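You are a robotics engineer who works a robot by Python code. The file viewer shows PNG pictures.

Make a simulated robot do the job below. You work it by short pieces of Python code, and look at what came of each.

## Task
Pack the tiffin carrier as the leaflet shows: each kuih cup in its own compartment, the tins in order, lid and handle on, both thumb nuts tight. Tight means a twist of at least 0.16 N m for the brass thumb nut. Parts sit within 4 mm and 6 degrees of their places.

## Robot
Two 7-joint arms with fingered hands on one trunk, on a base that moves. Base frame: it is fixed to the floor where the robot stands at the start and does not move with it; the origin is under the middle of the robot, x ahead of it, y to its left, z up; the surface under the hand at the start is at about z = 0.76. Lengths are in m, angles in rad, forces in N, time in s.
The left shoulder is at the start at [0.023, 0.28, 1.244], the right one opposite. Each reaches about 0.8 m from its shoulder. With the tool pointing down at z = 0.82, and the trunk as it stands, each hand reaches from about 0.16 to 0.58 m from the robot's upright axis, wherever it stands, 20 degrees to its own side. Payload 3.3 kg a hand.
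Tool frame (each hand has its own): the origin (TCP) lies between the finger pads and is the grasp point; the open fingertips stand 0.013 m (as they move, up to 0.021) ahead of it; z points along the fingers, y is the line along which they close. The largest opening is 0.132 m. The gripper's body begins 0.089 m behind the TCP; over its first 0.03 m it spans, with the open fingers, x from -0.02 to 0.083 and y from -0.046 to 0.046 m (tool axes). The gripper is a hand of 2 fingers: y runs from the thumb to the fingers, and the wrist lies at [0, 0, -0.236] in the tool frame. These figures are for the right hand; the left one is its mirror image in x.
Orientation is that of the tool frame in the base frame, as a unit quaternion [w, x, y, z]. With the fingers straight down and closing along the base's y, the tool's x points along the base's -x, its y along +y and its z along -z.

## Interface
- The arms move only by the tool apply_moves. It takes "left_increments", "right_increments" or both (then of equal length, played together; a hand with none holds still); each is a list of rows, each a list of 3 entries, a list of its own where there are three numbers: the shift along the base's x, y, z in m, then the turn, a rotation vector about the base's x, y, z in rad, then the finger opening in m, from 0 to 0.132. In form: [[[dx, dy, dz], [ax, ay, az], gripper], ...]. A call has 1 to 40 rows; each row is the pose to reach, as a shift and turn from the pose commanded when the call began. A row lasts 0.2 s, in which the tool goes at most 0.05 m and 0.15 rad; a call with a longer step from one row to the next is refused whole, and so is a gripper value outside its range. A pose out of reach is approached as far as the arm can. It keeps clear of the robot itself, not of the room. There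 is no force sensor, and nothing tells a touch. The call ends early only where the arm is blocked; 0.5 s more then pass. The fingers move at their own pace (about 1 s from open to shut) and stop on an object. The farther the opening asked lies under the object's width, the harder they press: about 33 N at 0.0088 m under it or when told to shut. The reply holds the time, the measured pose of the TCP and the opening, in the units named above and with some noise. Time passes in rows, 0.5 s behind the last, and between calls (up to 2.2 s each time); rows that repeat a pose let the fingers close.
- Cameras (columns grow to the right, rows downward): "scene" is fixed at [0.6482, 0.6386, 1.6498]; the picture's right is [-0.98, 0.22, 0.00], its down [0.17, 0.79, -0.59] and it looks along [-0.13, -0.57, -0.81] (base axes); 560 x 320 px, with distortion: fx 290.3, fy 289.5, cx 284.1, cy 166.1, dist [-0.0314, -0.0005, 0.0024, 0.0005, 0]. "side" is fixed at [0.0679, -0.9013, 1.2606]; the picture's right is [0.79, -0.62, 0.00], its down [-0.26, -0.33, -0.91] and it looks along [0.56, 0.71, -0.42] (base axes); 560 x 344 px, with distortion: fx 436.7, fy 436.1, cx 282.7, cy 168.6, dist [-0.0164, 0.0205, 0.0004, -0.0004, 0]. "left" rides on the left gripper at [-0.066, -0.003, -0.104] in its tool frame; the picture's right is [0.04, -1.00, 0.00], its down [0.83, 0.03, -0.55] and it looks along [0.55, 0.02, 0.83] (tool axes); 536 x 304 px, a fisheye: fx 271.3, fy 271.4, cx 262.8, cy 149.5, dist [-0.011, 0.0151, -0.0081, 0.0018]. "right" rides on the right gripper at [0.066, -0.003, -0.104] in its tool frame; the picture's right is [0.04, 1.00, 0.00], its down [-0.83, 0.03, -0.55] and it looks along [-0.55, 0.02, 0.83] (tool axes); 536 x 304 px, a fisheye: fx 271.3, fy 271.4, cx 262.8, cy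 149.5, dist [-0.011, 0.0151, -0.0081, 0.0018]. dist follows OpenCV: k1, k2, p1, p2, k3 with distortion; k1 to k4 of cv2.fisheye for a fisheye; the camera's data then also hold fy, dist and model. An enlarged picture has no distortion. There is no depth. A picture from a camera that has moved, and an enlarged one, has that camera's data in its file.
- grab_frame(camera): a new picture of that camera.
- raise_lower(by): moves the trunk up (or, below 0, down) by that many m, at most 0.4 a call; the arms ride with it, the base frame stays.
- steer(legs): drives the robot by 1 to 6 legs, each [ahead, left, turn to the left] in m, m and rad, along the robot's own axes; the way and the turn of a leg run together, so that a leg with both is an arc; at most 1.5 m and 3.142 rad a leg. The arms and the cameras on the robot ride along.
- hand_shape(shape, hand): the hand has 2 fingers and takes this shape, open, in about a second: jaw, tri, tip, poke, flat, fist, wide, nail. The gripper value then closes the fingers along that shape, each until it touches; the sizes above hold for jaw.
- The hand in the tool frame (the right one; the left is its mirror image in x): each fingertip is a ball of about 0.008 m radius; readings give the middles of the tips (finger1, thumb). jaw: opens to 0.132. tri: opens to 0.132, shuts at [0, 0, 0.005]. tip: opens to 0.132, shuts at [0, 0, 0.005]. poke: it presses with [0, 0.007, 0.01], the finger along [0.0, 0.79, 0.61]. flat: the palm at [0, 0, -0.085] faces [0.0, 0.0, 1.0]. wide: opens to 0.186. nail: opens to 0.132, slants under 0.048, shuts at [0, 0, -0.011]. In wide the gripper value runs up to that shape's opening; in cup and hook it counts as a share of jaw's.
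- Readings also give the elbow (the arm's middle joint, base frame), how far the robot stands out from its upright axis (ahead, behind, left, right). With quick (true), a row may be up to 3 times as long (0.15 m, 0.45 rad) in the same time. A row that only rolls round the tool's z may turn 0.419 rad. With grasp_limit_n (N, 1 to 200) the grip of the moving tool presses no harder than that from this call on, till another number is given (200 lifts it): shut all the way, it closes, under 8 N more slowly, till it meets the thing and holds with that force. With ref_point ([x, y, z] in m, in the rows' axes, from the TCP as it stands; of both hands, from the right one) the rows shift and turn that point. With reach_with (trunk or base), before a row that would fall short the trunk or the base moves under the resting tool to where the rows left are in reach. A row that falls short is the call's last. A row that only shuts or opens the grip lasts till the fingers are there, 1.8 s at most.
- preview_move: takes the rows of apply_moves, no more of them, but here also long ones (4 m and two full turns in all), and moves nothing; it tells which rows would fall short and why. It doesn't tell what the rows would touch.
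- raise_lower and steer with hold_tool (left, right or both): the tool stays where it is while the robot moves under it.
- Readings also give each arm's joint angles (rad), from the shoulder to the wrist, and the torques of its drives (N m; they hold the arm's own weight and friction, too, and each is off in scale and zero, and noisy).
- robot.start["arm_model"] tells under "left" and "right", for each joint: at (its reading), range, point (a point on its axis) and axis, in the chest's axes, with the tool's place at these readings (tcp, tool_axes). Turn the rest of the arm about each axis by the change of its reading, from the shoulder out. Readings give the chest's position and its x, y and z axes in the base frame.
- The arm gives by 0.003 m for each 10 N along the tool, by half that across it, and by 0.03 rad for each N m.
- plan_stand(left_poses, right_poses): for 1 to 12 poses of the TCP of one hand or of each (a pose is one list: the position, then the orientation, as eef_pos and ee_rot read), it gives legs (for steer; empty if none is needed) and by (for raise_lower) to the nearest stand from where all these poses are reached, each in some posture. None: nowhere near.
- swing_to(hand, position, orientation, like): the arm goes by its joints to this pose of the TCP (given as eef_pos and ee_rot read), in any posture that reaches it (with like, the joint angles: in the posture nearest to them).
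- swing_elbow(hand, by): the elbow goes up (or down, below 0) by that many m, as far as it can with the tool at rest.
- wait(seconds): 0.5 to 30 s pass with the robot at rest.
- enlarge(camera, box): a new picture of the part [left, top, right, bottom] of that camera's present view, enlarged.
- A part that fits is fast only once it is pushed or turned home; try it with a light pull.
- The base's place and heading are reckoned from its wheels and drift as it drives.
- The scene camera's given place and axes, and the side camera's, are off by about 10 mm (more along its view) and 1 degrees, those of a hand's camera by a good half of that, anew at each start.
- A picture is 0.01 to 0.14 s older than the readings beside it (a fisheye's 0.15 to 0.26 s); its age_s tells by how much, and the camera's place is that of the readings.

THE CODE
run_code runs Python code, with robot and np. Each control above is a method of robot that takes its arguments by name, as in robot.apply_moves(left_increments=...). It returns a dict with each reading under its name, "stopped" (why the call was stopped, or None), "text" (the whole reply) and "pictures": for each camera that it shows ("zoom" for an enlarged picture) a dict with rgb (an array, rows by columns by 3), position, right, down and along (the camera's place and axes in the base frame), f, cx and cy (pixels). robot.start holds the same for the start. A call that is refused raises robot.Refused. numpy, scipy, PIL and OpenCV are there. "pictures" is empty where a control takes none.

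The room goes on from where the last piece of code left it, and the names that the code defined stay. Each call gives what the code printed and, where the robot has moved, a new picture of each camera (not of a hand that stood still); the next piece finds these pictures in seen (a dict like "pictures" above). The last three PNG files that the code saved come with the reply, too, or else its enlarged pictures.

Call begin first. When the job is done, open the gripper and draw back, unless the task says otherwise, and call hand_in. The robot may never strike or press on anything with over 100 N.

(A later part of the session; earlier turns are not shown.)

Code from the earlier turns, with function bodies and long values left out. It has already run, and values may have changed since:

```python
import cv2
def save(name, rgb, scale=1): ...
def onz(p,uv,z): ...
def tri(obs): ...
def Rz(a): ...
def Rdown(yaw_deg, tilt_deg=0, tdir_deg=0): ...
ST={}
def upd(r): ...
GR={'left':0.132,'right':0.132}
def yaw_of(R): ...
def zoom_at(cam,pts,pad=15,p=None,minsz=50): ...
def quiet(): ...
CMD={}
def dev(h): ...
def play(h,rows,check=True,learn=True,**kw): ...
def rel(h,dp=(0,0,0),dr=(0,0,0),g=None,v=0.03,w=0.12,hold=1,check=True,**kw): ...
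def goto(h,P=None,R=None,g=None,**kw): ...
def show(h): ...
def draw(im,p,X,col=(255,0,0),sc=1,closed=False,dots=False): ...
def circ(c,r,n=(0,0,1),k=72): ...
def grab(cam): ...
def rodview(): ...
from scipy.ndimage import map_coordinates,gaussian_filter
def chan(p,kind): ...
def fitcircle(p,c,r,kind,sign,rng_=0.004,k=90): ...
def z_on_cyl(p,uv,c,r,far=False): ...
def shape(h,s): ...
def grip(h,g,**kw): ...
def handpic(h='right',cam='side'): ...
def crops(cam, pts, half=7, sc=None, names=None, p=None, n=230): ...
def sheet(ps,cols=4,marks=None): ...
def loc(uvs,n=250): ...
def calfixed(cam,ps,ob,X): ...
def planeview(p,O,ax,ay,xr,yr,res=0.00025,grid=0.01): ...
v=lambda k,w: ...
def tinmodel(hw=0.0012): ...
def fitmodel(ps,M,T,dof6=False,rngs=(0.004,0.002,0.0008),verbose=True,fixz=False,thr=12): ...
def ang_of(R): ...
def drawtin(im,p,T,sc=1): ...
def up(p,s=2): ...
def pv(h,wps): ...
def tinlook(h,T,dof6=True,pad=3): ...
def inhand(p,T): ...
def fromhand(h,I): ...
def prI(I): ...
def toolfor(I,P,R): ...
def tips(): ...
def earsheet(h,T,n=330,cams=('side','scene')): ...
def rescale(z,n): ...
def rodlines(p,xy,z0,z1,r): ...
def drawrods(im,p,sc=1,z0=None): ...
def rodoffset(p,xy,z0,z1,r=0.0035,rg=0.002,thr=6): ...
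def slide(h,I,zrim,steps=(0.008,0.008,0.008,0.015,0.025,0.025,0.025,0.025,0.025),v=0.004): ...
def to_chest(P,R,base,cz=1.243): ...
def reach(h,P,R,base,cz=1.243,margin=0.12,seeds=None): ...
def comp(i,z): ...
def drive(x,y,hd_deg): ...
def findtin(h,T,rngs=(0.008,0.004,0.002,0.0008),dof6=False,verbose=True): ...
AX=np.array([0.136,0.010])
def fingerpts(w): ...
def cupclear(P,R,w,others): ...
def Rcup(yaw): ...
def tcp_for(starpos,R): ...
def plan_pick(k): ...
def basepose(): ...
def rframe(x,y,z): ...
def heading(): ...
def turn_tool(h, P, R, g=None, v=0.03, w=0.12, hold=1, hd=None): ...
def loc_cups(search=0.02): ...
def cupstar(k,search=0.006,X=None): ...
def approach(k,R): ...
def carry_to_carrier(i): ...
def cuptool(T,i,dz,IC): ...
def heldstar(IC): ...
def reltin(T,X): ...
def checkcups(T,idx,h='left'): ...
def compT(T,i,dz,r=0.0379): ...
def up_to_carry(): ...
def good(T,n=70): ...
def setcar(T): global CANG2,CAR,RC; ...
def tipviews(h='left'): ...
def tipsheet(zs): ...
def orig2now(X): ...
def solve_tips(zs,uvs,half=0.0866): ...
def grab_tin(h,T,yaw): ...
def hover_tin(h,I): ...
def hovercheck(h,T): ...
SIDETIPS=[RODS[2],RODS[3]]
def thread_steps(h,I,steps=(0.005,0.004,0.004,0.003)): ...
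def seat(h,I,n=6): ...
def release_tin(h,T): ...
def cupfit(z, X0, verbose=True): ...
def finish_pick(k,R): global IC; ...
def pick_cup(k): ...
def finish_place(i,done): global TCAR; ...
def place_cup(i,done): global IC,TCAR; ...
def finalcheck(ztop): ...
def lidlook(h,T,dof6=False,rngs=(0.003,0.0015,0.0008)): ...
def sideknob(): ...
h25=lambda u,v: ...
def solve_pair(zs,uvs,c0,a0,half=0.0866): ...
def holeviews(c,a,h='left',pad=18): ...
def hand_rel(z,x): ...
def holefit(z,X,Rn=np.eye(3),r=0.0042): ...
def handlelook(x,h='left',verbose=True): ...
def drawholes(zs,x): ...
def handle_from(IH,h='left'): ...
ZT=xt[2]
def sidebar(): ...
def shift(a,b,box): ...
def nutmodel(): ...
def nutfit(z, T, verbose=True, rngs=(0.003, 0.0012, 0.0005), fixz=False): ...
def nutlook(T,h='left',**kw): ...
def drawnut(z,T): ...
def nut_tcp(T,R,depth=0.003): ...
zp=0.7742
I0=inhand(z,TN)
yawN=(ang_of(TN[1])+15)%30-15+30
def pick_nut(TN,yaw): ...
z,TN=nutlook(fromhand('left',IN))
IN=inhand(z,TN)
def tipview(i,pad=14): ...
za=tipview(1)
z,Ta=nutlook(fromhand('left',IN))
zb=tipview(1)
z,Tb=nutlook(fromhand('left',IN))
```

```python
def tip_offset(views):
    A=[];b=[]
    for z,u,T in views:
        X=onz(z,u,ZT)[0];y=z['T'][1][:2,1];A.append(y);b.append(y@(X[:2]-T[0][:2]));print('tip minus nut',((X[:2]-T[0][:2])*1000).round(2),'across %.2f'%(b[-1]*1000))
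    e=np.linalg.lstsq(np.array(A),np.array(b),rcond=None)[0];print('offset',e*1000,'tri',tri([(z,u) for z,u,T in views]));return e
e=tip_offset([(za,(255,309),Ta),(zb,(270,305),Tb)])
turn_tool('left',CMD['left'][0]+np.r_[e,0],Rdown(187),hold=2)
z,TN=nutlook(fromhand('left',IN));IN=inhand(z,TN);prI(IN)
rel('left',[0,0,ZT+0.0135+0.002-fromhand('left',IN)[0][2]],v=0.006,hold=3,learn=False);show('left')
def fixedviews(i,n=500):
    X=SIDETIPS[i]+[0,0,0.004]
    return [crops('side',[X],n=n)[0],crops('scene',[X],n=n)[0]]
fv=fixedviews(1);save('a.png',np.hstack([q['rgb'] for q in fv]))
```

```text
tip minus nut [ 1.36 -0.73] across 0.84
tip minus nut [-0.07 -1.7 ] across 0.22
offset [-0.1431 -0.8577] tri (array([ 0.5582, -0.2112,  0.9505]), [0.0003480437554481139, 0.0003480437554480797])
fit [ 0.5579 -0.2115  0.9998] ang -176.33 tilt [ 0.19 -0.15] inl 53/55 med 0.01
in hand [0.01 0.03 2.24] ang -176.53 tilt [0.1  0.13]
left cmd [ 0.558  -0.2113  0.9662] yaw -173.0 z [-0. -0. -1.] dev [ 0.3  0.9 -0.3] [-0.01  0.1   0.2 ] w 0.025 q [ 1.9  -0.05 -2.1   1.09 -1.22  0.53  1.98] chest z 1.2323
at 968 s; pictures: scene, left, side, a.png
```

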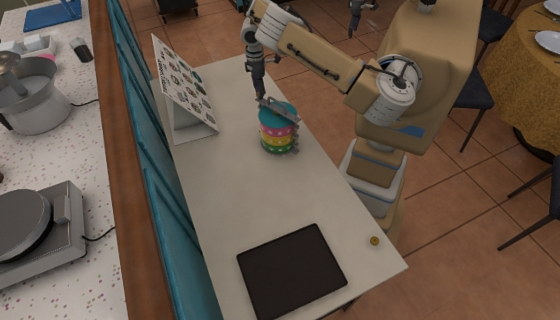

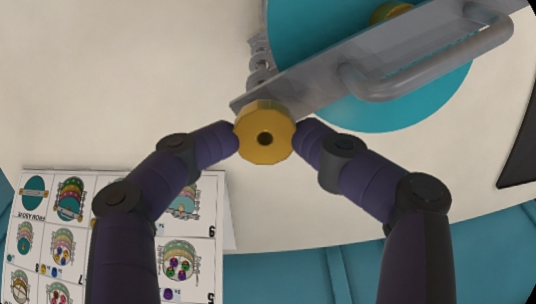

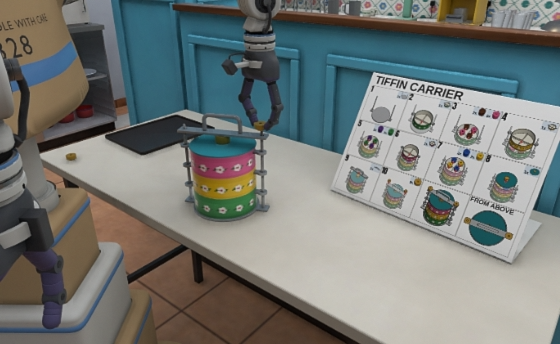

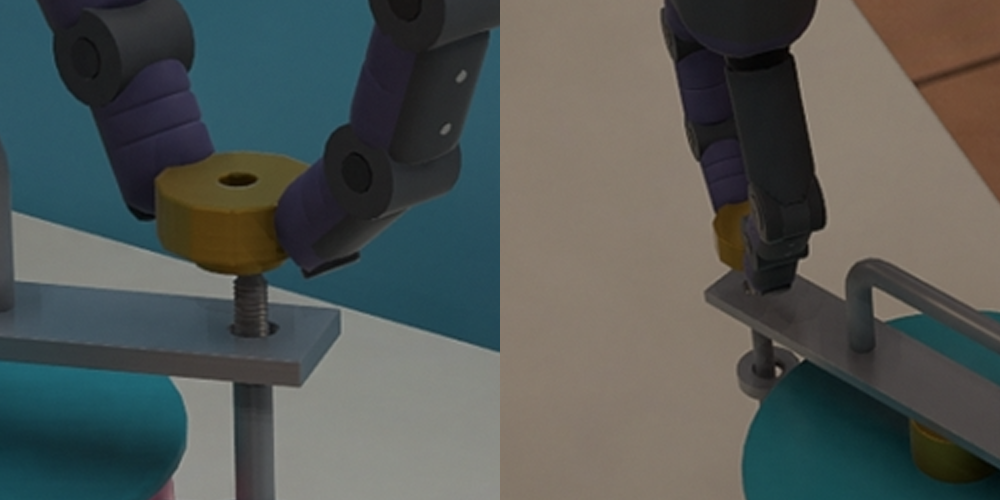

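```python
z,TN=nutlook(fromhand('left',IN))
zz=zoom_at('left',[np.r_[TN[0][:2],0.80],TN[0]],22);im=up(zz,1.6)
draw(im,zz,[np.r_[TN[0][:2],0.77],TN[0]],(255,0,0),1.6)
for L,_ in rodlines(zz,TN[0][:2],0.80,0.93,0.0035): draw(im,zz,L,(0,255,0),1.6)
save('a.png',im)
```

```text
fit [ 0.5581 -0.2107  0.9638] ang -176.58 tilt [ 0.13 -0.11] inl 53/55 med 0.00
at 968 s; pictures: a.png
```

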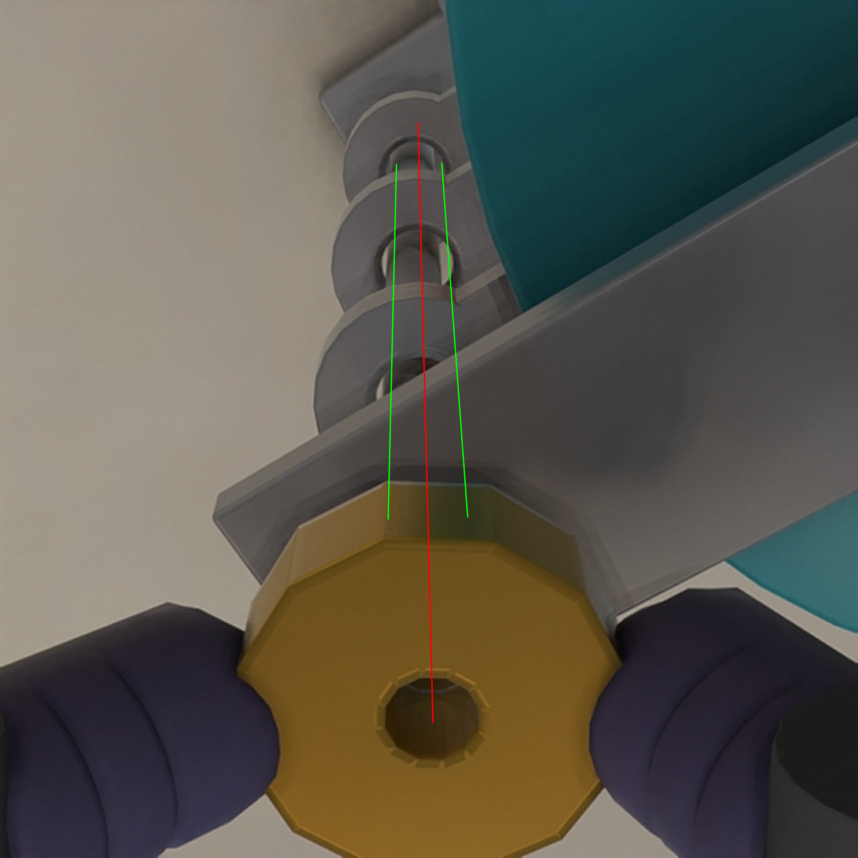

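```python
RNUT=0.01375;AF=RNUT*np.cos(np.pi/12);NX,NN=nutmodel()
z,TN=nutlook(fromhand('left',IN));IN=inhand(z,TN);prI(IN)
rel('left',[0.0017,-0.0005,0],hold=3)
def nutcheck(i):
    z,TN=nutlook(fromhand('left',IN))
    zz=zoom_at('left',[np.r_[TN[0][:2],0.84],TN[0]],22);im=zz['rgb'].copy()
    for L,_ in rodlines(zz,TN[0][:2],0.80,0.93,0.0035): draw(im,zz,L,(0,255,0))
    X=SIDETIPS[i]+[0,0,0.004];q=crops('side',[X],n=536)[0]
    s=cv2.resize(q['rgb'][134:402,134:402],(536,536),interpolation=cv2.INTER_CUBIC);s=(255*(s/255.)**0.7).astype(np.uint8)
    save('a.png',np.hstack([im,s]));return TN
TN=nutcheck(1)
```

```text
fit [ 0.5572 -0.2108  0.9653] ang -176.54 tilt [ 0.13 -0.11] inl 53/54 med 0.01
in hand [-0.9   0.01  0.73] ang -176.36 tilt [0.04 0.09]
fit [ 0.5589 -0.2117  0.9656] ang -176.47 tilt [ 0.06 -0.08] inl 55/56 med 0.01
at 968 s; pictures: scene, side, a.png
```

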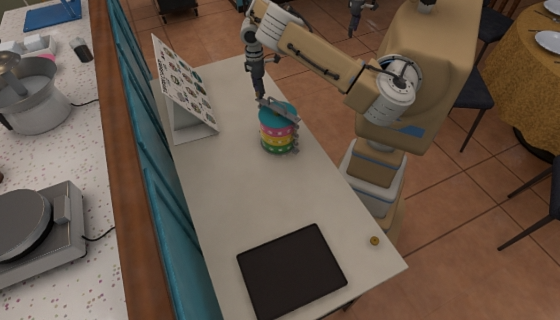

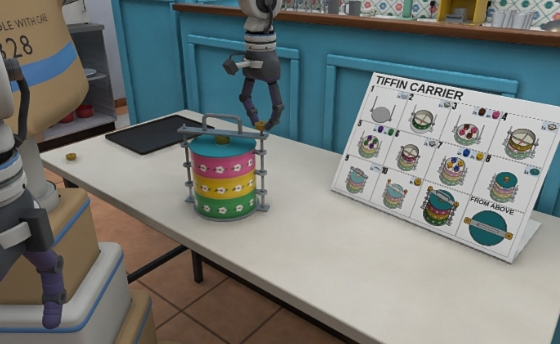

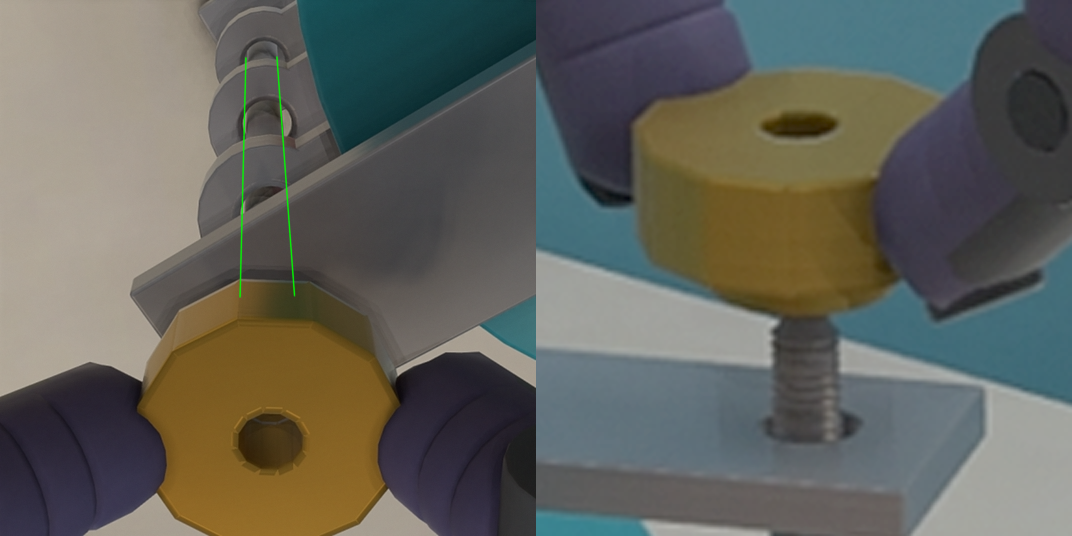

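```python
def sidecrop(i):
    X=SIDETIPS[i]+[0,0,0.002];q=crops('side',[X],n=260)[0];return q
def bright(im): return (255*(im/255.)**0.7).astype(np.uint8)
rel('left',[0.0003,0.0001,-0.002],hold=2);ims=[]
for j in range(4):
    rel('left',[0,0,-0.001],hold=2)
    z,TN=nutlook(fromhand('left',IN),verbose=False);print(CMD['left'][0][2].round(4),dev('left')[0].round(1),TN[0],np.round(ST['left_joint torques'],2),end=' ');I1=inhand(z,TN);prI(I1)
    ims.append(bright(sidecrop(1)['rgb']))
    if I1[0][2]-IN[0][2]<-0.001: break
save('a.png',np.hstack(ims),1.3)
```

```text
0.9632 [-0.2  0.7  0.5] [ 0.5589 -0.2117  0.9625] [15.55  0.25  4.8  -0.95 -0.08  0.16 -0.15] in hand [-0.9   0.01  0.73] ang -176.25 tilt [-0.01  0.06]
0.9622 [0.  0.7 1.1] [ 0.559  -0.2117  0.9618] [15.13 -0.28  4.17 -1.28  0.07  0.1  -0.12] in hand [-0.91 -0.    0.71] ang -176.39 tilt [-0.01  0.06]
0.9612 [-1.3  0.7  0.3] [ 0.5589 -0.2113  0.9605] [15.93  0.26  4.56 -0.95 -0.04  0.16 -0.07] in hand [-0.91 -0.02  0.66] ang -176.39 tilt [-0.03  0.05]
0.9602 [ 0.2  0.9 -0.9] [ 0.5592 -0.2115  0.9592] [16.12  0.06  4.71 -0.99 -0.04  0.09 -0.08] in hand [-0.92 -0.02  0.68] ang -176.35 tilt [-0.01  0.05]
at 972 s; pictures: scene, left, side, a.png
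```

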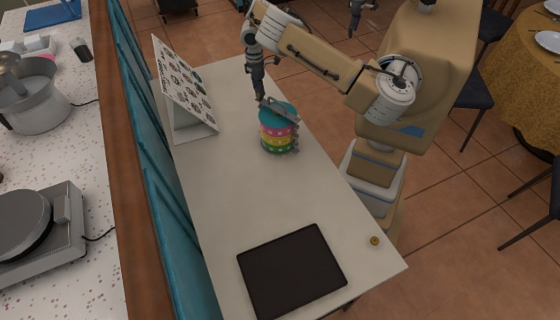

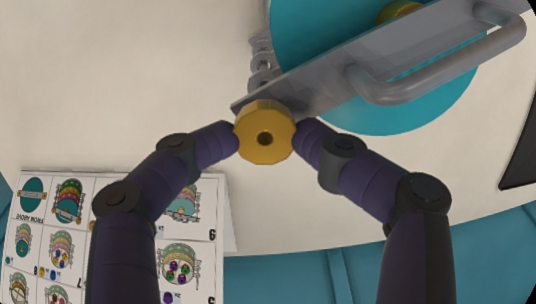

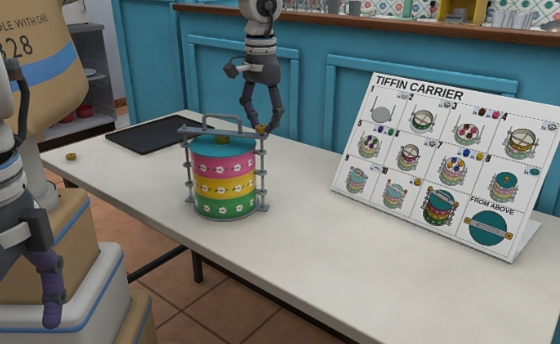

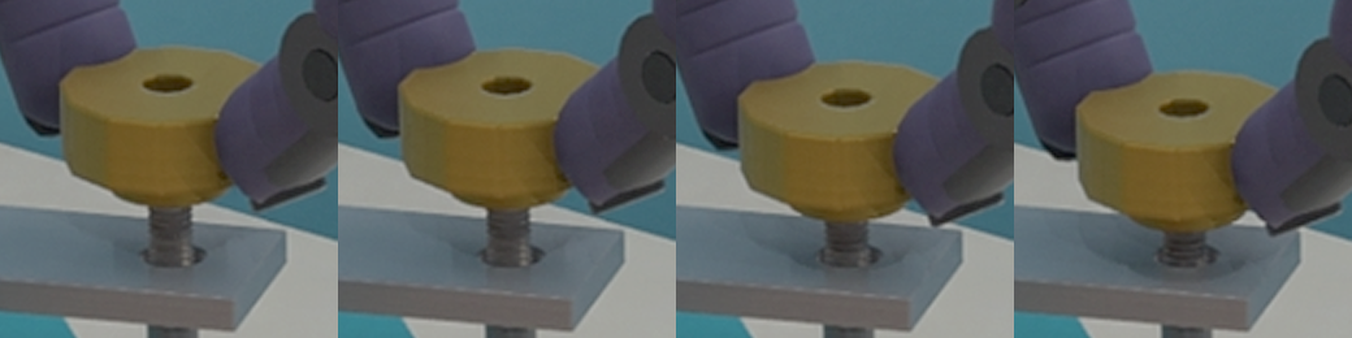

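```python
def nutside(q):
    # the dark bore on the nut's top face, in the side crop
    f=q['rgb'].astype(np.float32);g=gaussian_filter(f.mean(2),1.0);warm=gaussian_filter(f[...,0]-f[...,2],1.0)
    k=np.zeros((31,61),np.float32);cv2.ellipse(k,(30,15),(28,13),0,0,360,1,-1);k2=np.zeros_like(k);cv2.ellipse(k2,(30,15),(16,5),0,0,360,1,-1);k-=k2
    s=cv2.filter2D(g,-1,k/k.sum()-k2/k2.sum());s[cv2.filter2D((warm>15).astype(np.float32),-1,(k+k2)/(k+k2).sum())<0.85]=0
    s[:, :100]=0;s[:,160:]=0
    v,u=np.unravel_index(s.argmax(),s.shape);dv_=(s[v-1,u]-s[v+1,u])/(2*(s[v-1,u]-2*s[v,u]+s[v+1,u]))
    return u,round(float(v+dv_),2)
ims=[];print(nutside(sidecrop(1)))
for j in range(4):
    rel('left',[0,0,-0.001],hold=2)
    z,TN=nutlook(fromhand('left',IN),verbose=False);q=sidecrop(1);print(CMD['left'][0][2].round(4),dev('left')[0].round(1),nutside(q),np.round(ST['left_joint torques'],2),end=' ');I1=inhand(z,TN);prI(I1)
    ims.append(bright(q['rgb']))
    if I1[0][2]-IN[0][2]<-0.0005: break
save('a.png',np.hstack(ims),1.3)
```

```text
(np.int64(131), 83.08)
0.9592 [ 0.4  0.9 -0.2] (np.int64(131), 84.81) [15.56 -0.05  4.17 -0.77 -0.06  0.16 -0.16] in hand [-0.91 -0.11  0.71] ang -176.45 tilt [-0.01  0.05]
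0.9582 [0.8 0.1 1. ] (np.int64(130), 89.51) [16.2   0.05  4.98 -1.45  0.12  0.04 -0.1 ] in hand [-0.85 -0.22  1.22] ang -176.62 tilt [0.03 0.04]
0.9572 [0.8 0.1 1.8] (np.int64(130), 89.52) [15.95 -0.59  4.48 -1.16  0.06  0.06 -0.13] in hand [-0.88 -0.23  1.  ] ang -176.50 tilt [0.03 0.04]
0.9562 [0.2 0.8 0.7] (np.int64(130), 89.53) [14.59 -0.34  3.39 -1.34 -0.02 -0.22 -0.17] in hand [-0.87 -0.22  0.66] ang -176.41 tilt [-0.04  0.05]
at 975 s; pictures: scene, side, a.png
```

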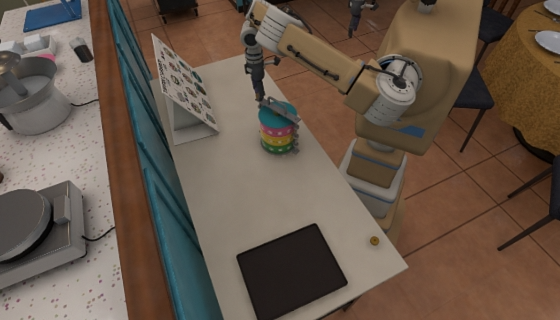

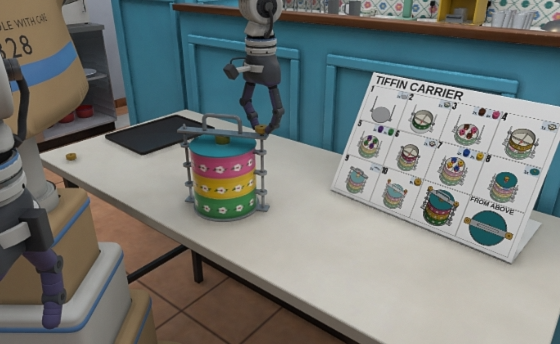

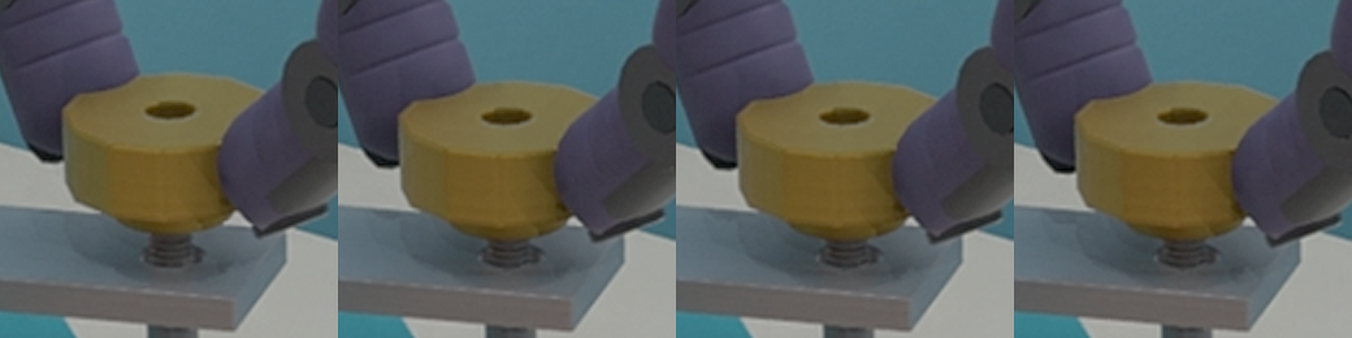

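```python
def twist(deg,C,dz=0,step=8,hold=1,g=None,h='left',**kw):
    # turn about the vertical through C (deg<0 is clockwise from above)
    p0=CMD[h][0];n=max(1,int(np.ceil(abs(deg)/step)));rows=[];r0=p0-np.r_[C[:2],p0[2]]
    for s in np.arange(1,n+1)/n:
        a=np.radians(deg)*s;rows.append([(Rz(a)@r0-r0+[0,0,dz*s]).tolist(),[0,0,float(a)],float(GR[h] if g is None else g)])
    return play(h,rows+[rows[-1]]*hold,check=abs(deg)>20,learn=False,**kw)
def tq(n=4,h='left'):
    v=[ST[h+'_joint torques'][6]]
    for i in range(n-1): upd(robot.wait(seconds=0.5));v.append(ST[h+'_joint torques'][6])
    return round(float(np.mean(v)),3)
CN=fromhand('left',I1)[0];print(CN,'torque',tq())
ims=[]
for j in range(4):
    twist(-30,CN,hold=2);z,TN=nutlook(fromhand('left',I1),verbose=False);q=sidecrop(1);ims.append(bright(q['rgb']))
    print('yaw %.0f'%yaw_of(CMD['left'][1]),dev('left')[0].round(1),nutside(q),tq(),end=' ');prI(inhand(z,TN))
save('a.png',np.hstack(ims),1.3)
```

```text
[ 0.5591 -0.2115  0.9555] torque -0.153
yaw 157 [ 0.3 -0.2  1.4] (np.int64(106), 123.5) -0.145 in hand [-0.98 -0.23  0.21] ang -177.53 tilt [-0.1  0.1]
yaw 127 [ 0.3 -0.3  1.3] (np.int64(158), 89.61) -0.145 in hand [-1.21  0.12  0.18] ang -177.55 tilt [-0.22  0.01]
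yaw 97 [-1.3 -0.7  0.4] (np.int64(130), 90.82) -0.198 in hand [-0.75  0.42  0.07] ang -177.53 tilt [-0.04  0.14]
yaw 67 [-0.6  0.1  0.3] (np.int64(130), 91.34) -0.13 in hand [-0.61  0.18 -0.15] ang -177.20 tilt [-0.07 -0.05]
at 988 s; pictures: scene, left, side, a.png
```

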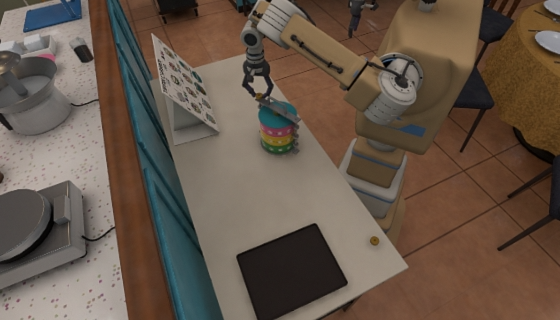

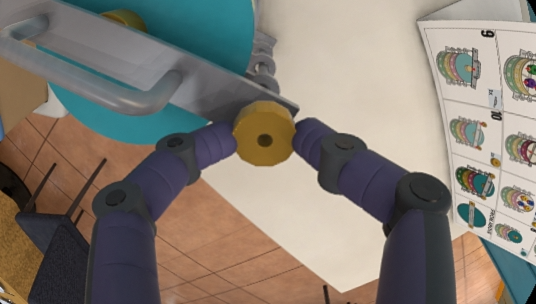

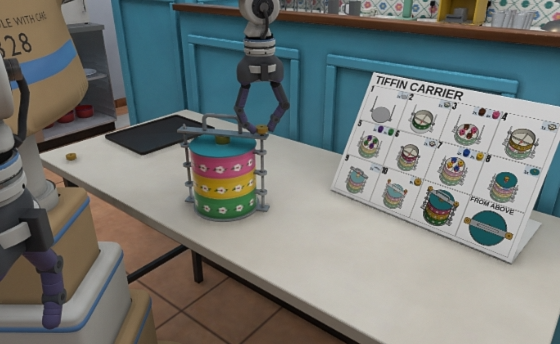

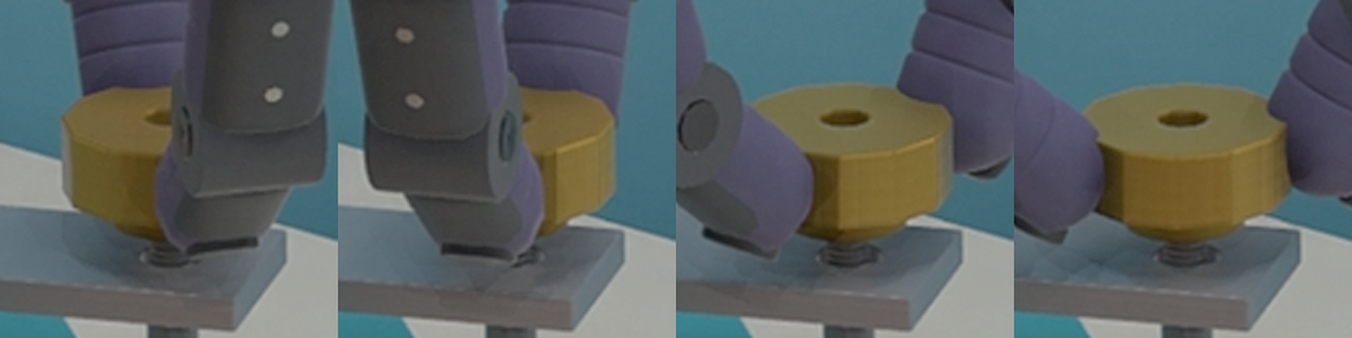

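```python
YH,YL=187,67
def regrip(TN,yaw,force=12,zin=0.0018):
    # fingers open, swing back, centre on the nut by sight, close
    grip('left',0.036)
    dy=(yaw-yaw_of(CMD['left'][1])+60)%360-60
    twist(dy,TN[0],step=15,hold=2)
    z,TN=nutlook(TN,verbose=False);good(TN,45)
    for it in range(2):
        e=TN[0]+[0,0,zin]-z['T'][0];assert np.linalg.norm(e)<0.004,e
        da=(ang_of(TN[1])-yaw_of(z['T'][1])+15)%30-15
        if np.linalg.norm(e)<0.0005 and abs(da)<3: break
        rel('left',e*(1 if it==0 else 0.7),[0,0,np.radians(da) if abs(da)>=3 else 0],hold=2);z,TN=nutlook(TN,verbose=False)
    I0=inhand(z,TN)
    grip('left',0.016,grasp_limit_n=force);assert 0.02<ST['left_gripper_width']<0.029,ST['left_gripper_width']
    return TN,I0
def stroke(i,TN,force=12,yl=None):
    TN,I0=regrip(TN,YH,force)
    C=fromhand('left',I0)[0];d=(yaw_of(CMD['left'][1])-YL)%360;d=30*round(d/30)
    twist(-d,C,dz=-0.001*d/360,step=10,hold=2)
    z,TN=nutlook(fromhand('left',I0),verbose=False);I1=inhand(z,TN)
    slip=(ang_of(I1[1])-ang_of(I0[1])+15)%30-15
    q=sidecrop(i);print('turn',d,'top %.4f'%TN[0][2],'side',nutside(q)[1],'tq',ST['left_joint torques'][6],'in hand',(I0[0]*1000).round(1),(I1[0]*1000).round(1),'slip %.1f'%slip,'dev',dev('left')[0].round(1))
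    return TN,q,slip
quiet();ref0=sidebar()
for k in range(4):
    TN,q,slip=stroke(1,TN);assert abs(slip)<6
save('a.png',np.vstack([ref0['rgb'][60:260],sidebar()['rgb'][60:260]]),1.6)
```

```text
turn 120 top 0.9572 side 93.13 tq -0.11 in hand [0.4 0.1 1.5] [0.4 1.1 1.7] slip -0.7 dev [-0.2  0.2  0.3]
turn 120 top 0.9561 side 94.95 tq -0.16 in hand [ 1.  -0.3  2. ] [1.6 0.8 1.4] slip -4.2 dev [-1.2  1.4 -0.4]
turn 120 top 0.9563 side 96.83 tq -0.16 in hand [ 0.5 -0.   2.2] [0.8 0.3 1.7] slip 1.5 dev [ 0.1 -0.3 -0.4]
turn 120 top 0.9557 side 98.37 tq -0.12 in hand [-0.5  0.5  1.6] [0.2 0.  0.9] slip 4.9 dev [-1.4 -0.7 -0.6]
at 1025 s; pictures: scene, side, q.png, a.png
```

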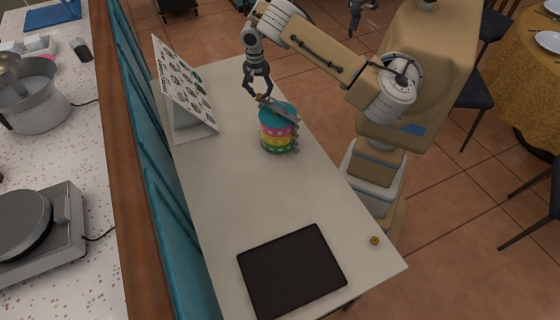

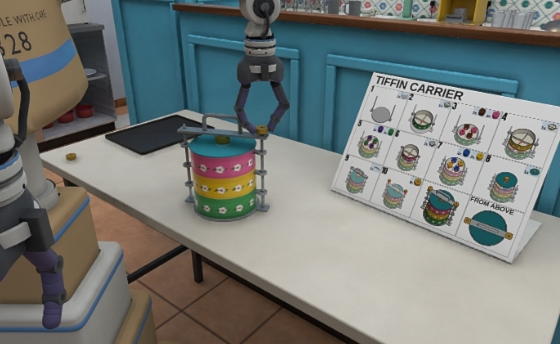

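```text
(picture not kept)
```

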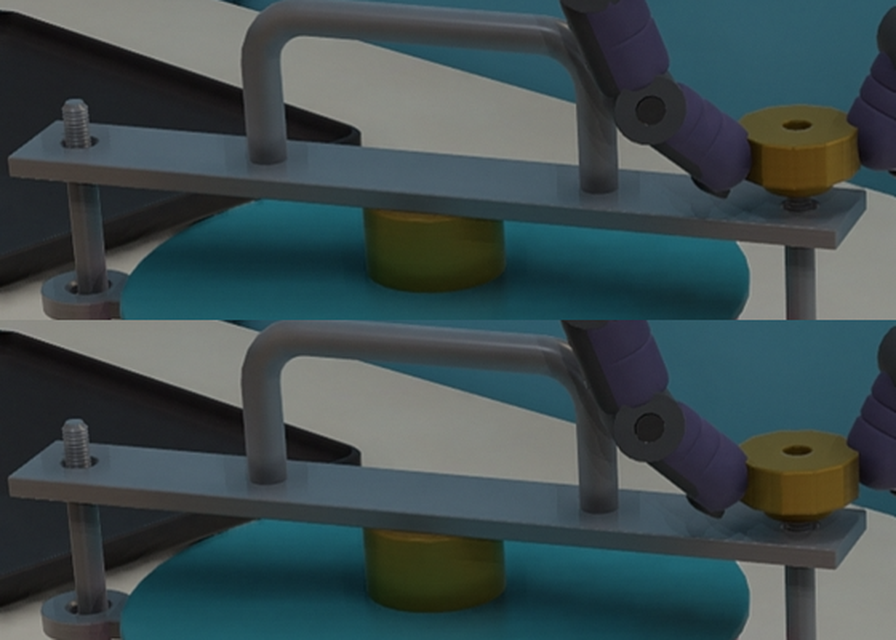

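```python
def subshift(a,b,box):
    x0,y0,x1,y1=box;g=lambda p:(lambda f:(f-f.mean())/f.std())(gaussian_filter(p['rgb'].astype(np.float32).mean(2),0.7))
    A=g(a)[y0:y1,x0:x1];m=cv2.matchTemplate(g(b),A,cv2.TM_CCOEFF_NORMED);_,v,_,(u,w)=cv2.minMaxLoc(m)
    du=(m[w,u-1]-m[w,u+1])/(2*(m[w,u-1]-2*m[w,u]+m[w,u+1])) if 0<u<m.shape[1]-1 else 0
    dv_=(m[w-1,u]-m[w+1,u])/(2*(m[w-1,u]-2*m[w,u]+m[w+1,u]))
    return np.round([u+du-x0,w+dv_-y0],2)
BOXL=(3,152,45,178);BOXR=(505,196,548,220);BOXROD=(28,185,80,255)
quiet()
for k in range(9):
    TN,q,slip=stroke(1,TN);s=sidebar();sl=subshift(ref0,s,BOXL);print('    bar left',sl,'right',subshift(ref0,s,BOXR),'rod',subshift(ref0,s,BOXROD))
    if abs(slip)>7 or abs(sl[1])>0.8 or ST['left_joint torques'][6]<-0.27: break
save('a.png',np.vstack([ref0['rgb'][60:260],sidebar()['rgb'][60:260]]),1.6)
```

```text
turn 120 top 0.9557 side 100.03 tq -0.09 in hand [ 0.3 -0.3  1.9] [1.6 0.1 1.2] slip -12.7 dev [-0.4  0.6  1.1]
    bar left [-0.05  0.04] right [-0.04 -0.02] rod [-0.01  0.  ]
at 1034 s; pictures: scene, left, side, q.png, a.png
```

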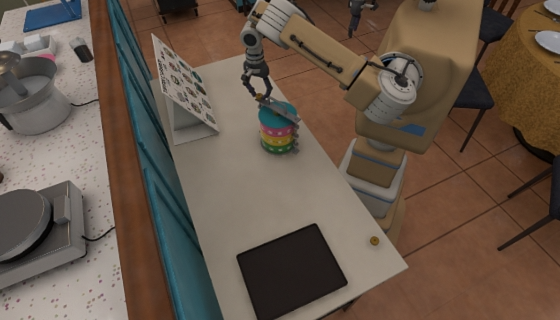

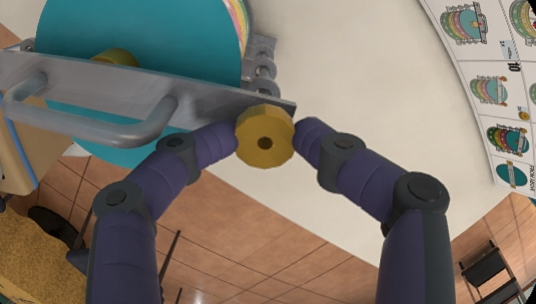

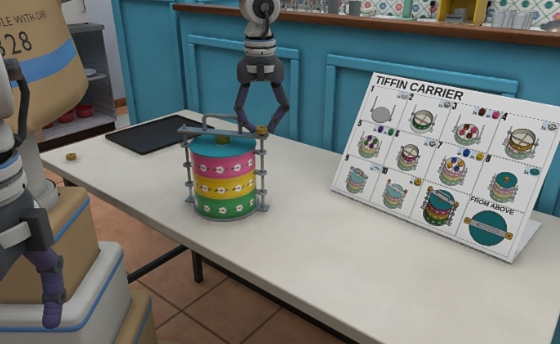

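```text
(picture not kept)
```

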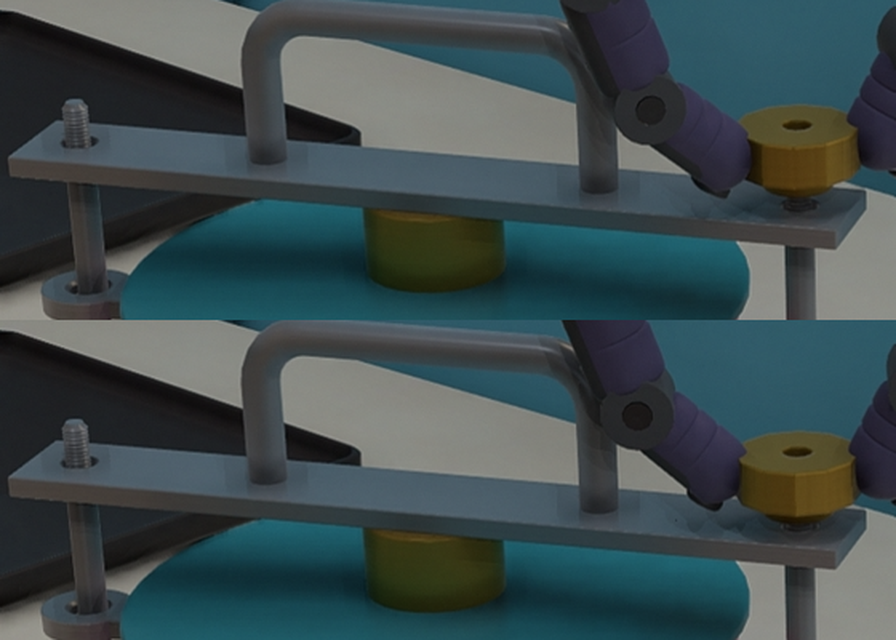

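```python
show('left')
twist(YL-yaw_of(CMD['left'][1]),TN[0],hold=1);z,TN=nutlook(TN,verbose=False)
def nutlook2(T):
    z=zoom_at('left',circ(T[0],0.024),4);best=None
    for da in (0,10,-10):
        F=nutfit(z,(T[0],Rz(np.radians(ang_of(T[1])+da))),verbose=False)
        if best is None or F[2]>best[2]: best=F
        if F[2]>=52: break
    return z,best
def regrip(TN,yaw,force=12,zin=0.0018,align=False):
    grip('left',0.036)
    dy=(yaw-yaw_of(CMD['left'][1])+60)%360-60
    twist(dy,TN[0],step=15,hold=2)
    z,TN=nutlook2(TN);good(TN,45)
    for it in range(2):
        e=TN[0]+[0,0,zin]-z['T'][0];assert np.linalg.norm(e)<0.004,e
        da=(ang_of(TN[1])-yaw_of(z['T'][1])+26)%30-26 if align else 0
        if np.linalg.norm(e)<0.0005 and abs(da)<2: break
        rel('left',e*(0.8 if it==0 else 0.6),[0,0,np.radians(da) if abs(da)>=2 else 0],hold=2);z,TN=nutlook2(TN)
    I0=inhand(z,TN)
    grip('left',0.016,grasp_limit_n=force);assert 0.02<ST['left_gripper_width']<0.029,ST['left_gripper_width']
    return TN,I0
def stroke(i,TN,force=12):
    TN,I0=regrip(TN,YH,force)
    C=fromhand('left',I0)[0];d=(yaw_of(CMD['left'][1])-YL)%360
    twist(-d,C,dz=-0.001*d/360,step=10,hold=2)
    z,TN=nutlook2(fromhand('left',I0));I1=inhand(z,TN)
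    q=sidecrop(i);s=sidebar()
    print('top %.4f'%TN[0][2],'side',nutside(q)[1],'tq',ST['left_joint torques'][6],'hand',(I1[0]*1000).round(1),'bar L',subshift(ref0,s,BOXL),'R',subshift(ref0,s,BOXR),'rod',subshift(ref0,s,BOXROD))
    return TN,q,s
quiet()
for k in range(8):
    TN,q,s=stroke(1,TN)
    if abs(subshift(ref0,s,BOXL)[1])>0.8 or ST['left_joint torques'][6]<-0.27: break
save('a.png',np.hstack([cv2.resize(bright(q['rgb']),(400,400)),cv2.resize(s['rgb'][40:290],(896,400))]))
```

```text
left cmd [ 0.5591 -0.2104  0.9562] yaw 53.6 z [ 0.001  0.    -1.   ] dev [-0.4  0.6  1.1] [ 0.15 -0.01 -0.18] w 0.0226 q [ 1.94 -0.08 -2.26  1.16 -1.02  0.6  -0.23] chest z 1.238
top 0.9548 side 101.71 tq -0.13 hand [0.5 0.9 1. ] bar L [-0.02  0.02] R [-0.04 -0.03] rod [ 0.01 -0.01]
top 0.9548 side 103.6 tq -0.15 hand [-1.3  0.2  1.7] bar L [-0.05  0.03] R [-0.06 -0.02] rod [-0.01 -0.01]
top 0.9538 side 105.3 tq -0.09 hand [ 0.9 -0.3  1.4] bar L [-0.01  0.03] R [-0.08 -0.03] rod [ 0. -0.]
top 0.9538 side 107.26 tq -0.17 hand [0.5 0.1 1.4] bar L [-0.03  0.02] R [-0.09 -0.04] rod [-0.02  0.01]
top 0.9536 side 108.8 tq -0.12 hand [1.3 1.1 1.3] bar L [-0.02  0.02] R [-0.04 -0.05] rod [0.02 0.  ]
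top 0.9535 side 110.39 tq -0.1 hand [0.4 0.  1.3] bar L [0.01 0.03] R [ 0.1  -0.08] rod [0.06 0.01]
top 0.9417 side 102.24 tq -0.29 hand [ 2.2 -0.7 13.1] bar L [0.12 0.85] R [ 3.09 -4.34] rod [-0.75  0.2 ]
at 1098 s; pictures: scene, left, side, q.png, a.png
```

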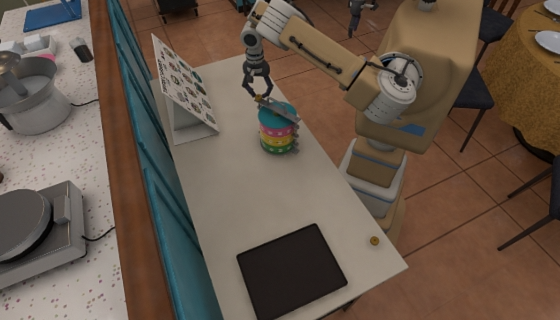

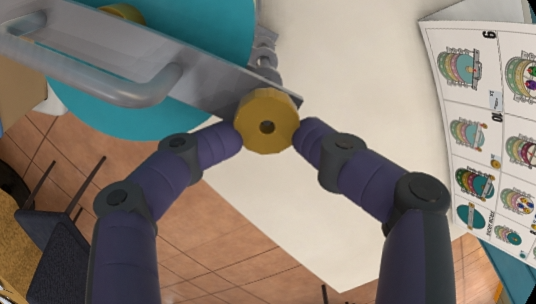

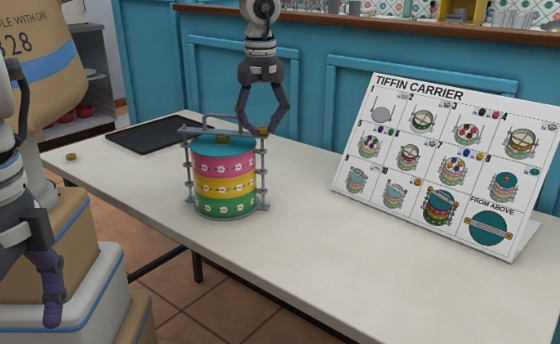

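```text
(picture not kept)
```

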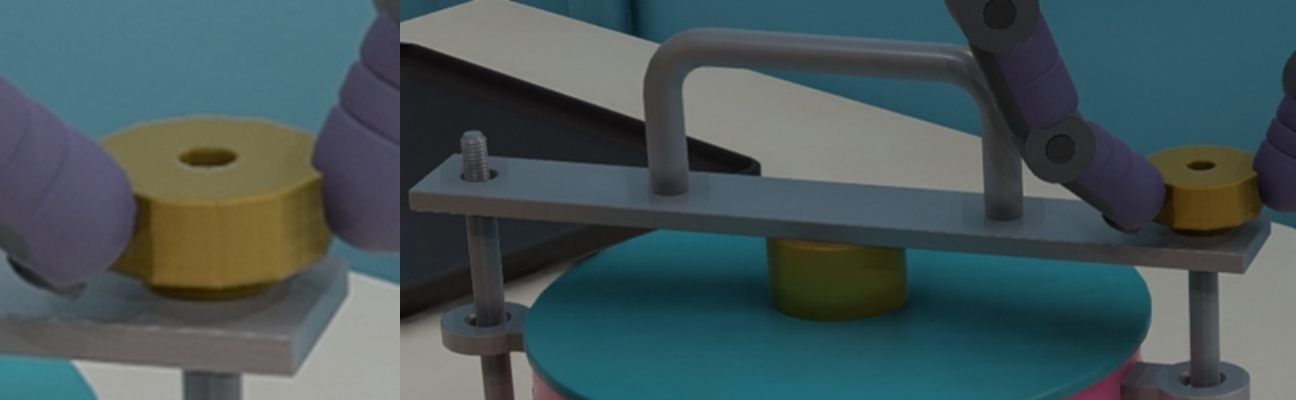

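```python
print('torque held',tq(6),ST['left_gripper_width'],ST['left_fingertips'],dev('left'))
z0=zoom_at('left',circ(CMD['left'][0],0.04),4)
grip('left',0.04);print('torque open',tq(6))
rel('left',[0,0,0.05],v=0.01,hold=3,learn=False)
s=sidebar();print('bar L',subshift(ref0,s,BOXL),'R',subshift(ref0,s,BOXR),'rod',subshift(ref0,s,BOXROD))
q=sidecrop(1);print(nutside(q))
z1=zoom_at('left',circ(tips()[1],0.035),4)
save('a.png',np.hstack([z0['rgb'],z1['rgb']]));save('b.png',np.hstack([cv2.resize(bright(q['rgb']),(536,536),interpolation=cv2.INTER_CUBIC),bright(crops('scene',[SIDETIPS[1]],n=268)[0]['rgb']).repeat(2,0).repeat(2,1)]))
```

```text
torque held -0.295 0.0231 [[-0.0003, 0.0168, 0.0042], [-0.0001, -0.0191, 0.004]] (array([-1.5815, -2.6095,  0.5796]), array([-0.2693,  0.0065,  0.253 ]))
torque open -0.145
bar L [0.1  0.88] R [ 3.57 -4.96] rod [-0.78  0.2 ]
(np.int64(135), 101.84)
at 1106 s; pictures: scene, left, side, a.png, b.png
```

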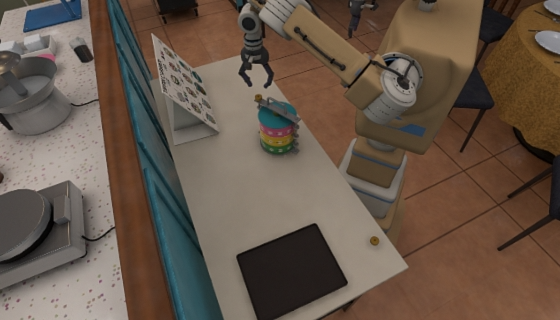

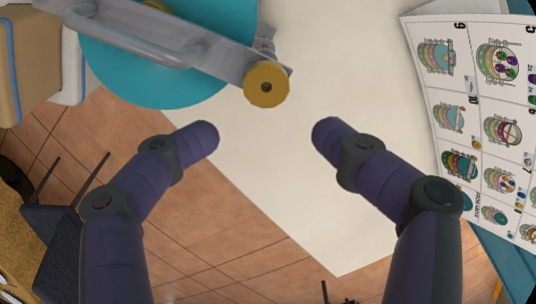

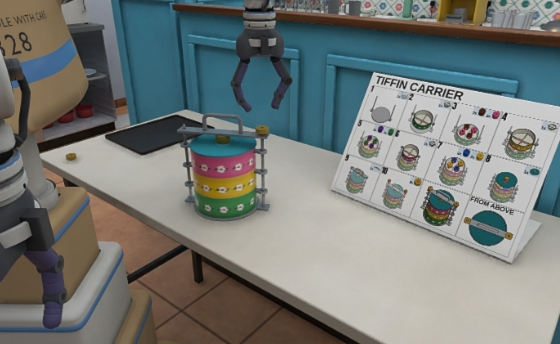

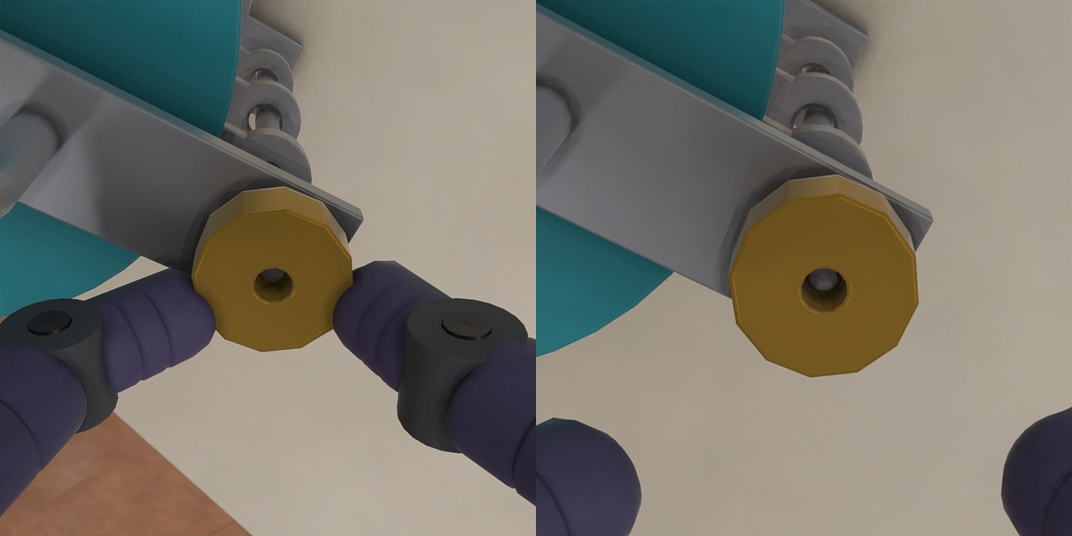

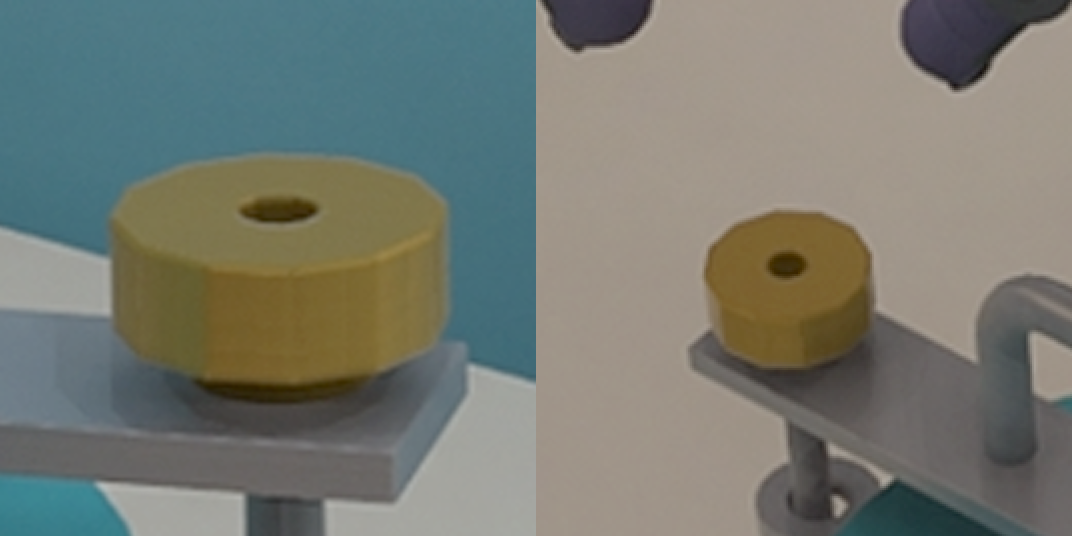

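```python
goto('left',np.r_[CMD['left'][0][:2],1.04],v=0.02)
turn_tool('left',rframe(0.40,0.27,1.04),Rdown(heading()+90))
drive(*AX,12)
N2=orig2now([0.299,0.353,0.7745]);print(N2)
print(pv('left',[(np.r_[N2[:2]+[0.04,0],0.92],Rdown(100)),(np.r_[N2[:2],0.86],Rdown(100)),(np.r_[N2[:2],0.775],Rdown(100))]))
turn_tool('left',np.r_[N2[:2]+[0.05,0],0.92],Rdown(100));goto('left',np.r_[N2[:2],0.85],hold=3);show('left')
z=zoom_at('left',circ(N2,0.045),4);save('a.png',z['rgb'])
```

```text
base [0.1398, 0.0038, 0.217] [0.467, 0.303, 0.474, 0.625]
[0.3077 0.3518 0.7745]
every row is in reach
left cmd [0.3076 0.3519 0.8506] yaw 100.2 z [-0.001 -0.003 -1.   ] dev [-0.4  0.1  1.1] [-0.14  0.07  0.08] w 0.0396 q [ 1.67  0.85 -2.17  2.36 -1.13 -0.33 -0.18] chest z 1.2408
at 1117 s; pictures: scene, right, left, side, a.png
```

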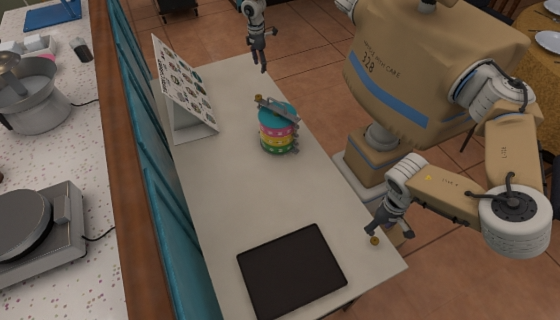

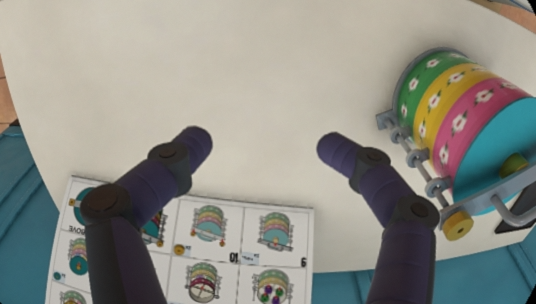

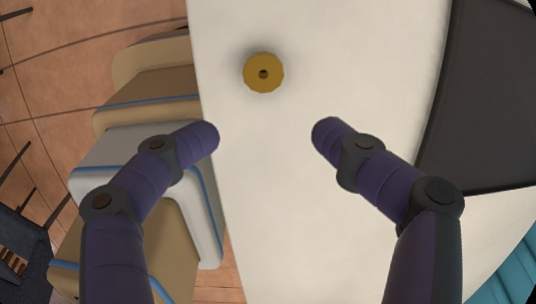

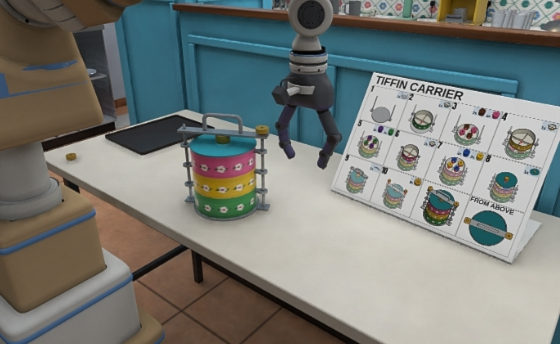

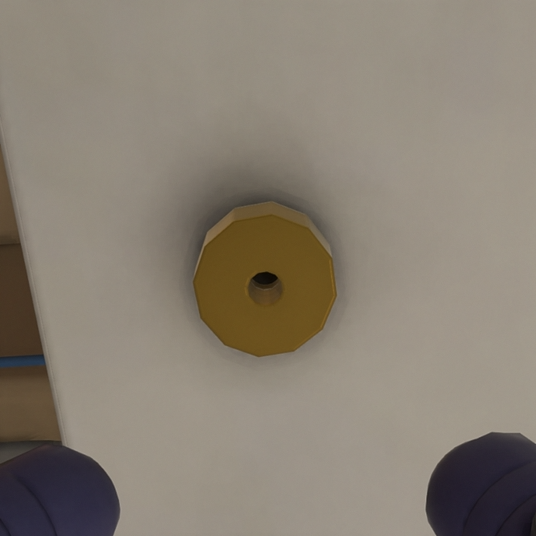

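```python
import inspect
X=onz(z,(265,288),0.7745)[0];print(X)
z,TN=nutlook2((X,Rz(0)));print(TN[0],ang_of(TN[1]),TN[2:]);
save('a.png',drawnut(z,TN));quiet()
```

```text
[0.3065 0.356  0.7745]
[0.3065 0.3562 0.7758] -11.849765639810082 (68,)
at 1117 s; pictures: a.png, q.png
```

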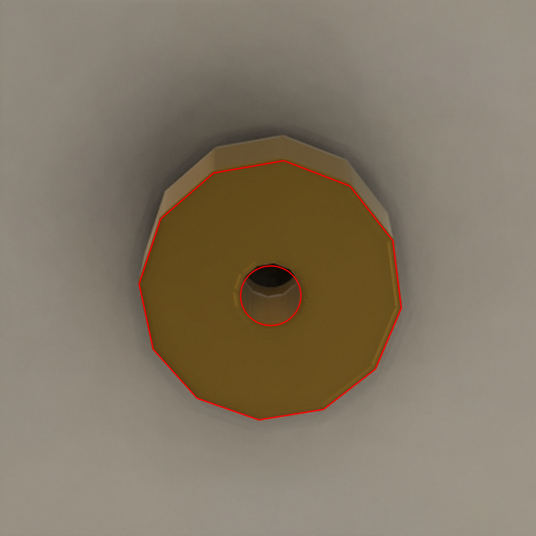

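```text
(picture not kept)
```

```python
goto('left',np.r_[TN[0][:2],0.795],Rdown(108.1),g=0.04,hold=3,v=0.015);z,TN=nutlook(TN);print(TN[0],ang_of(TN[1]),TN[2])
goto('left',np.r_[TN[0][:2],0.779],v=0.005,hold=3,learn=False);z,TN=nutlook(TN);print(TN[0],ang_of(TN[1]),TN[2]);prI(inhand(z,TN));show('left');print(dev('left'))
save('a.png',drawnut(z,TN));quiet()
```

```text
fit [0.3057 0.3555 0.7742] ang -11.69 tilt [0. 0.] inl 72/72 med 0.03
[0.3057 0.3555 0.7742] -11.693894439479388 72
fit [0.3057 0.3548 0.7742] ang -11.70 tilt [0. 0.] inl 71/72 med 0.04
[0.3057 0.3548 0.7742] -11.70411868420966 71
in hand [0.17 1.11 4.96] ang -60.25 tilt [-0.08 -0.09]
left cmd [0.3057 0.3555 0.779 ] yaw 108.1 z [-0.     0.001 -1.   ] dev [1.6 0.3 0.6] [ 0.15 -0.14 -0.09] w 0.0396 q [ 1.4   0.83 -2.15  2.14 -1.   -0.48 -0.27] chest z 1.2433
(array([1.5645, 0.3395, 0.6   ]), array([ 0.1455, -0.1409, -0.0908]))
at 1120 s; pictures: scene, left, side, a.png, q.png
```

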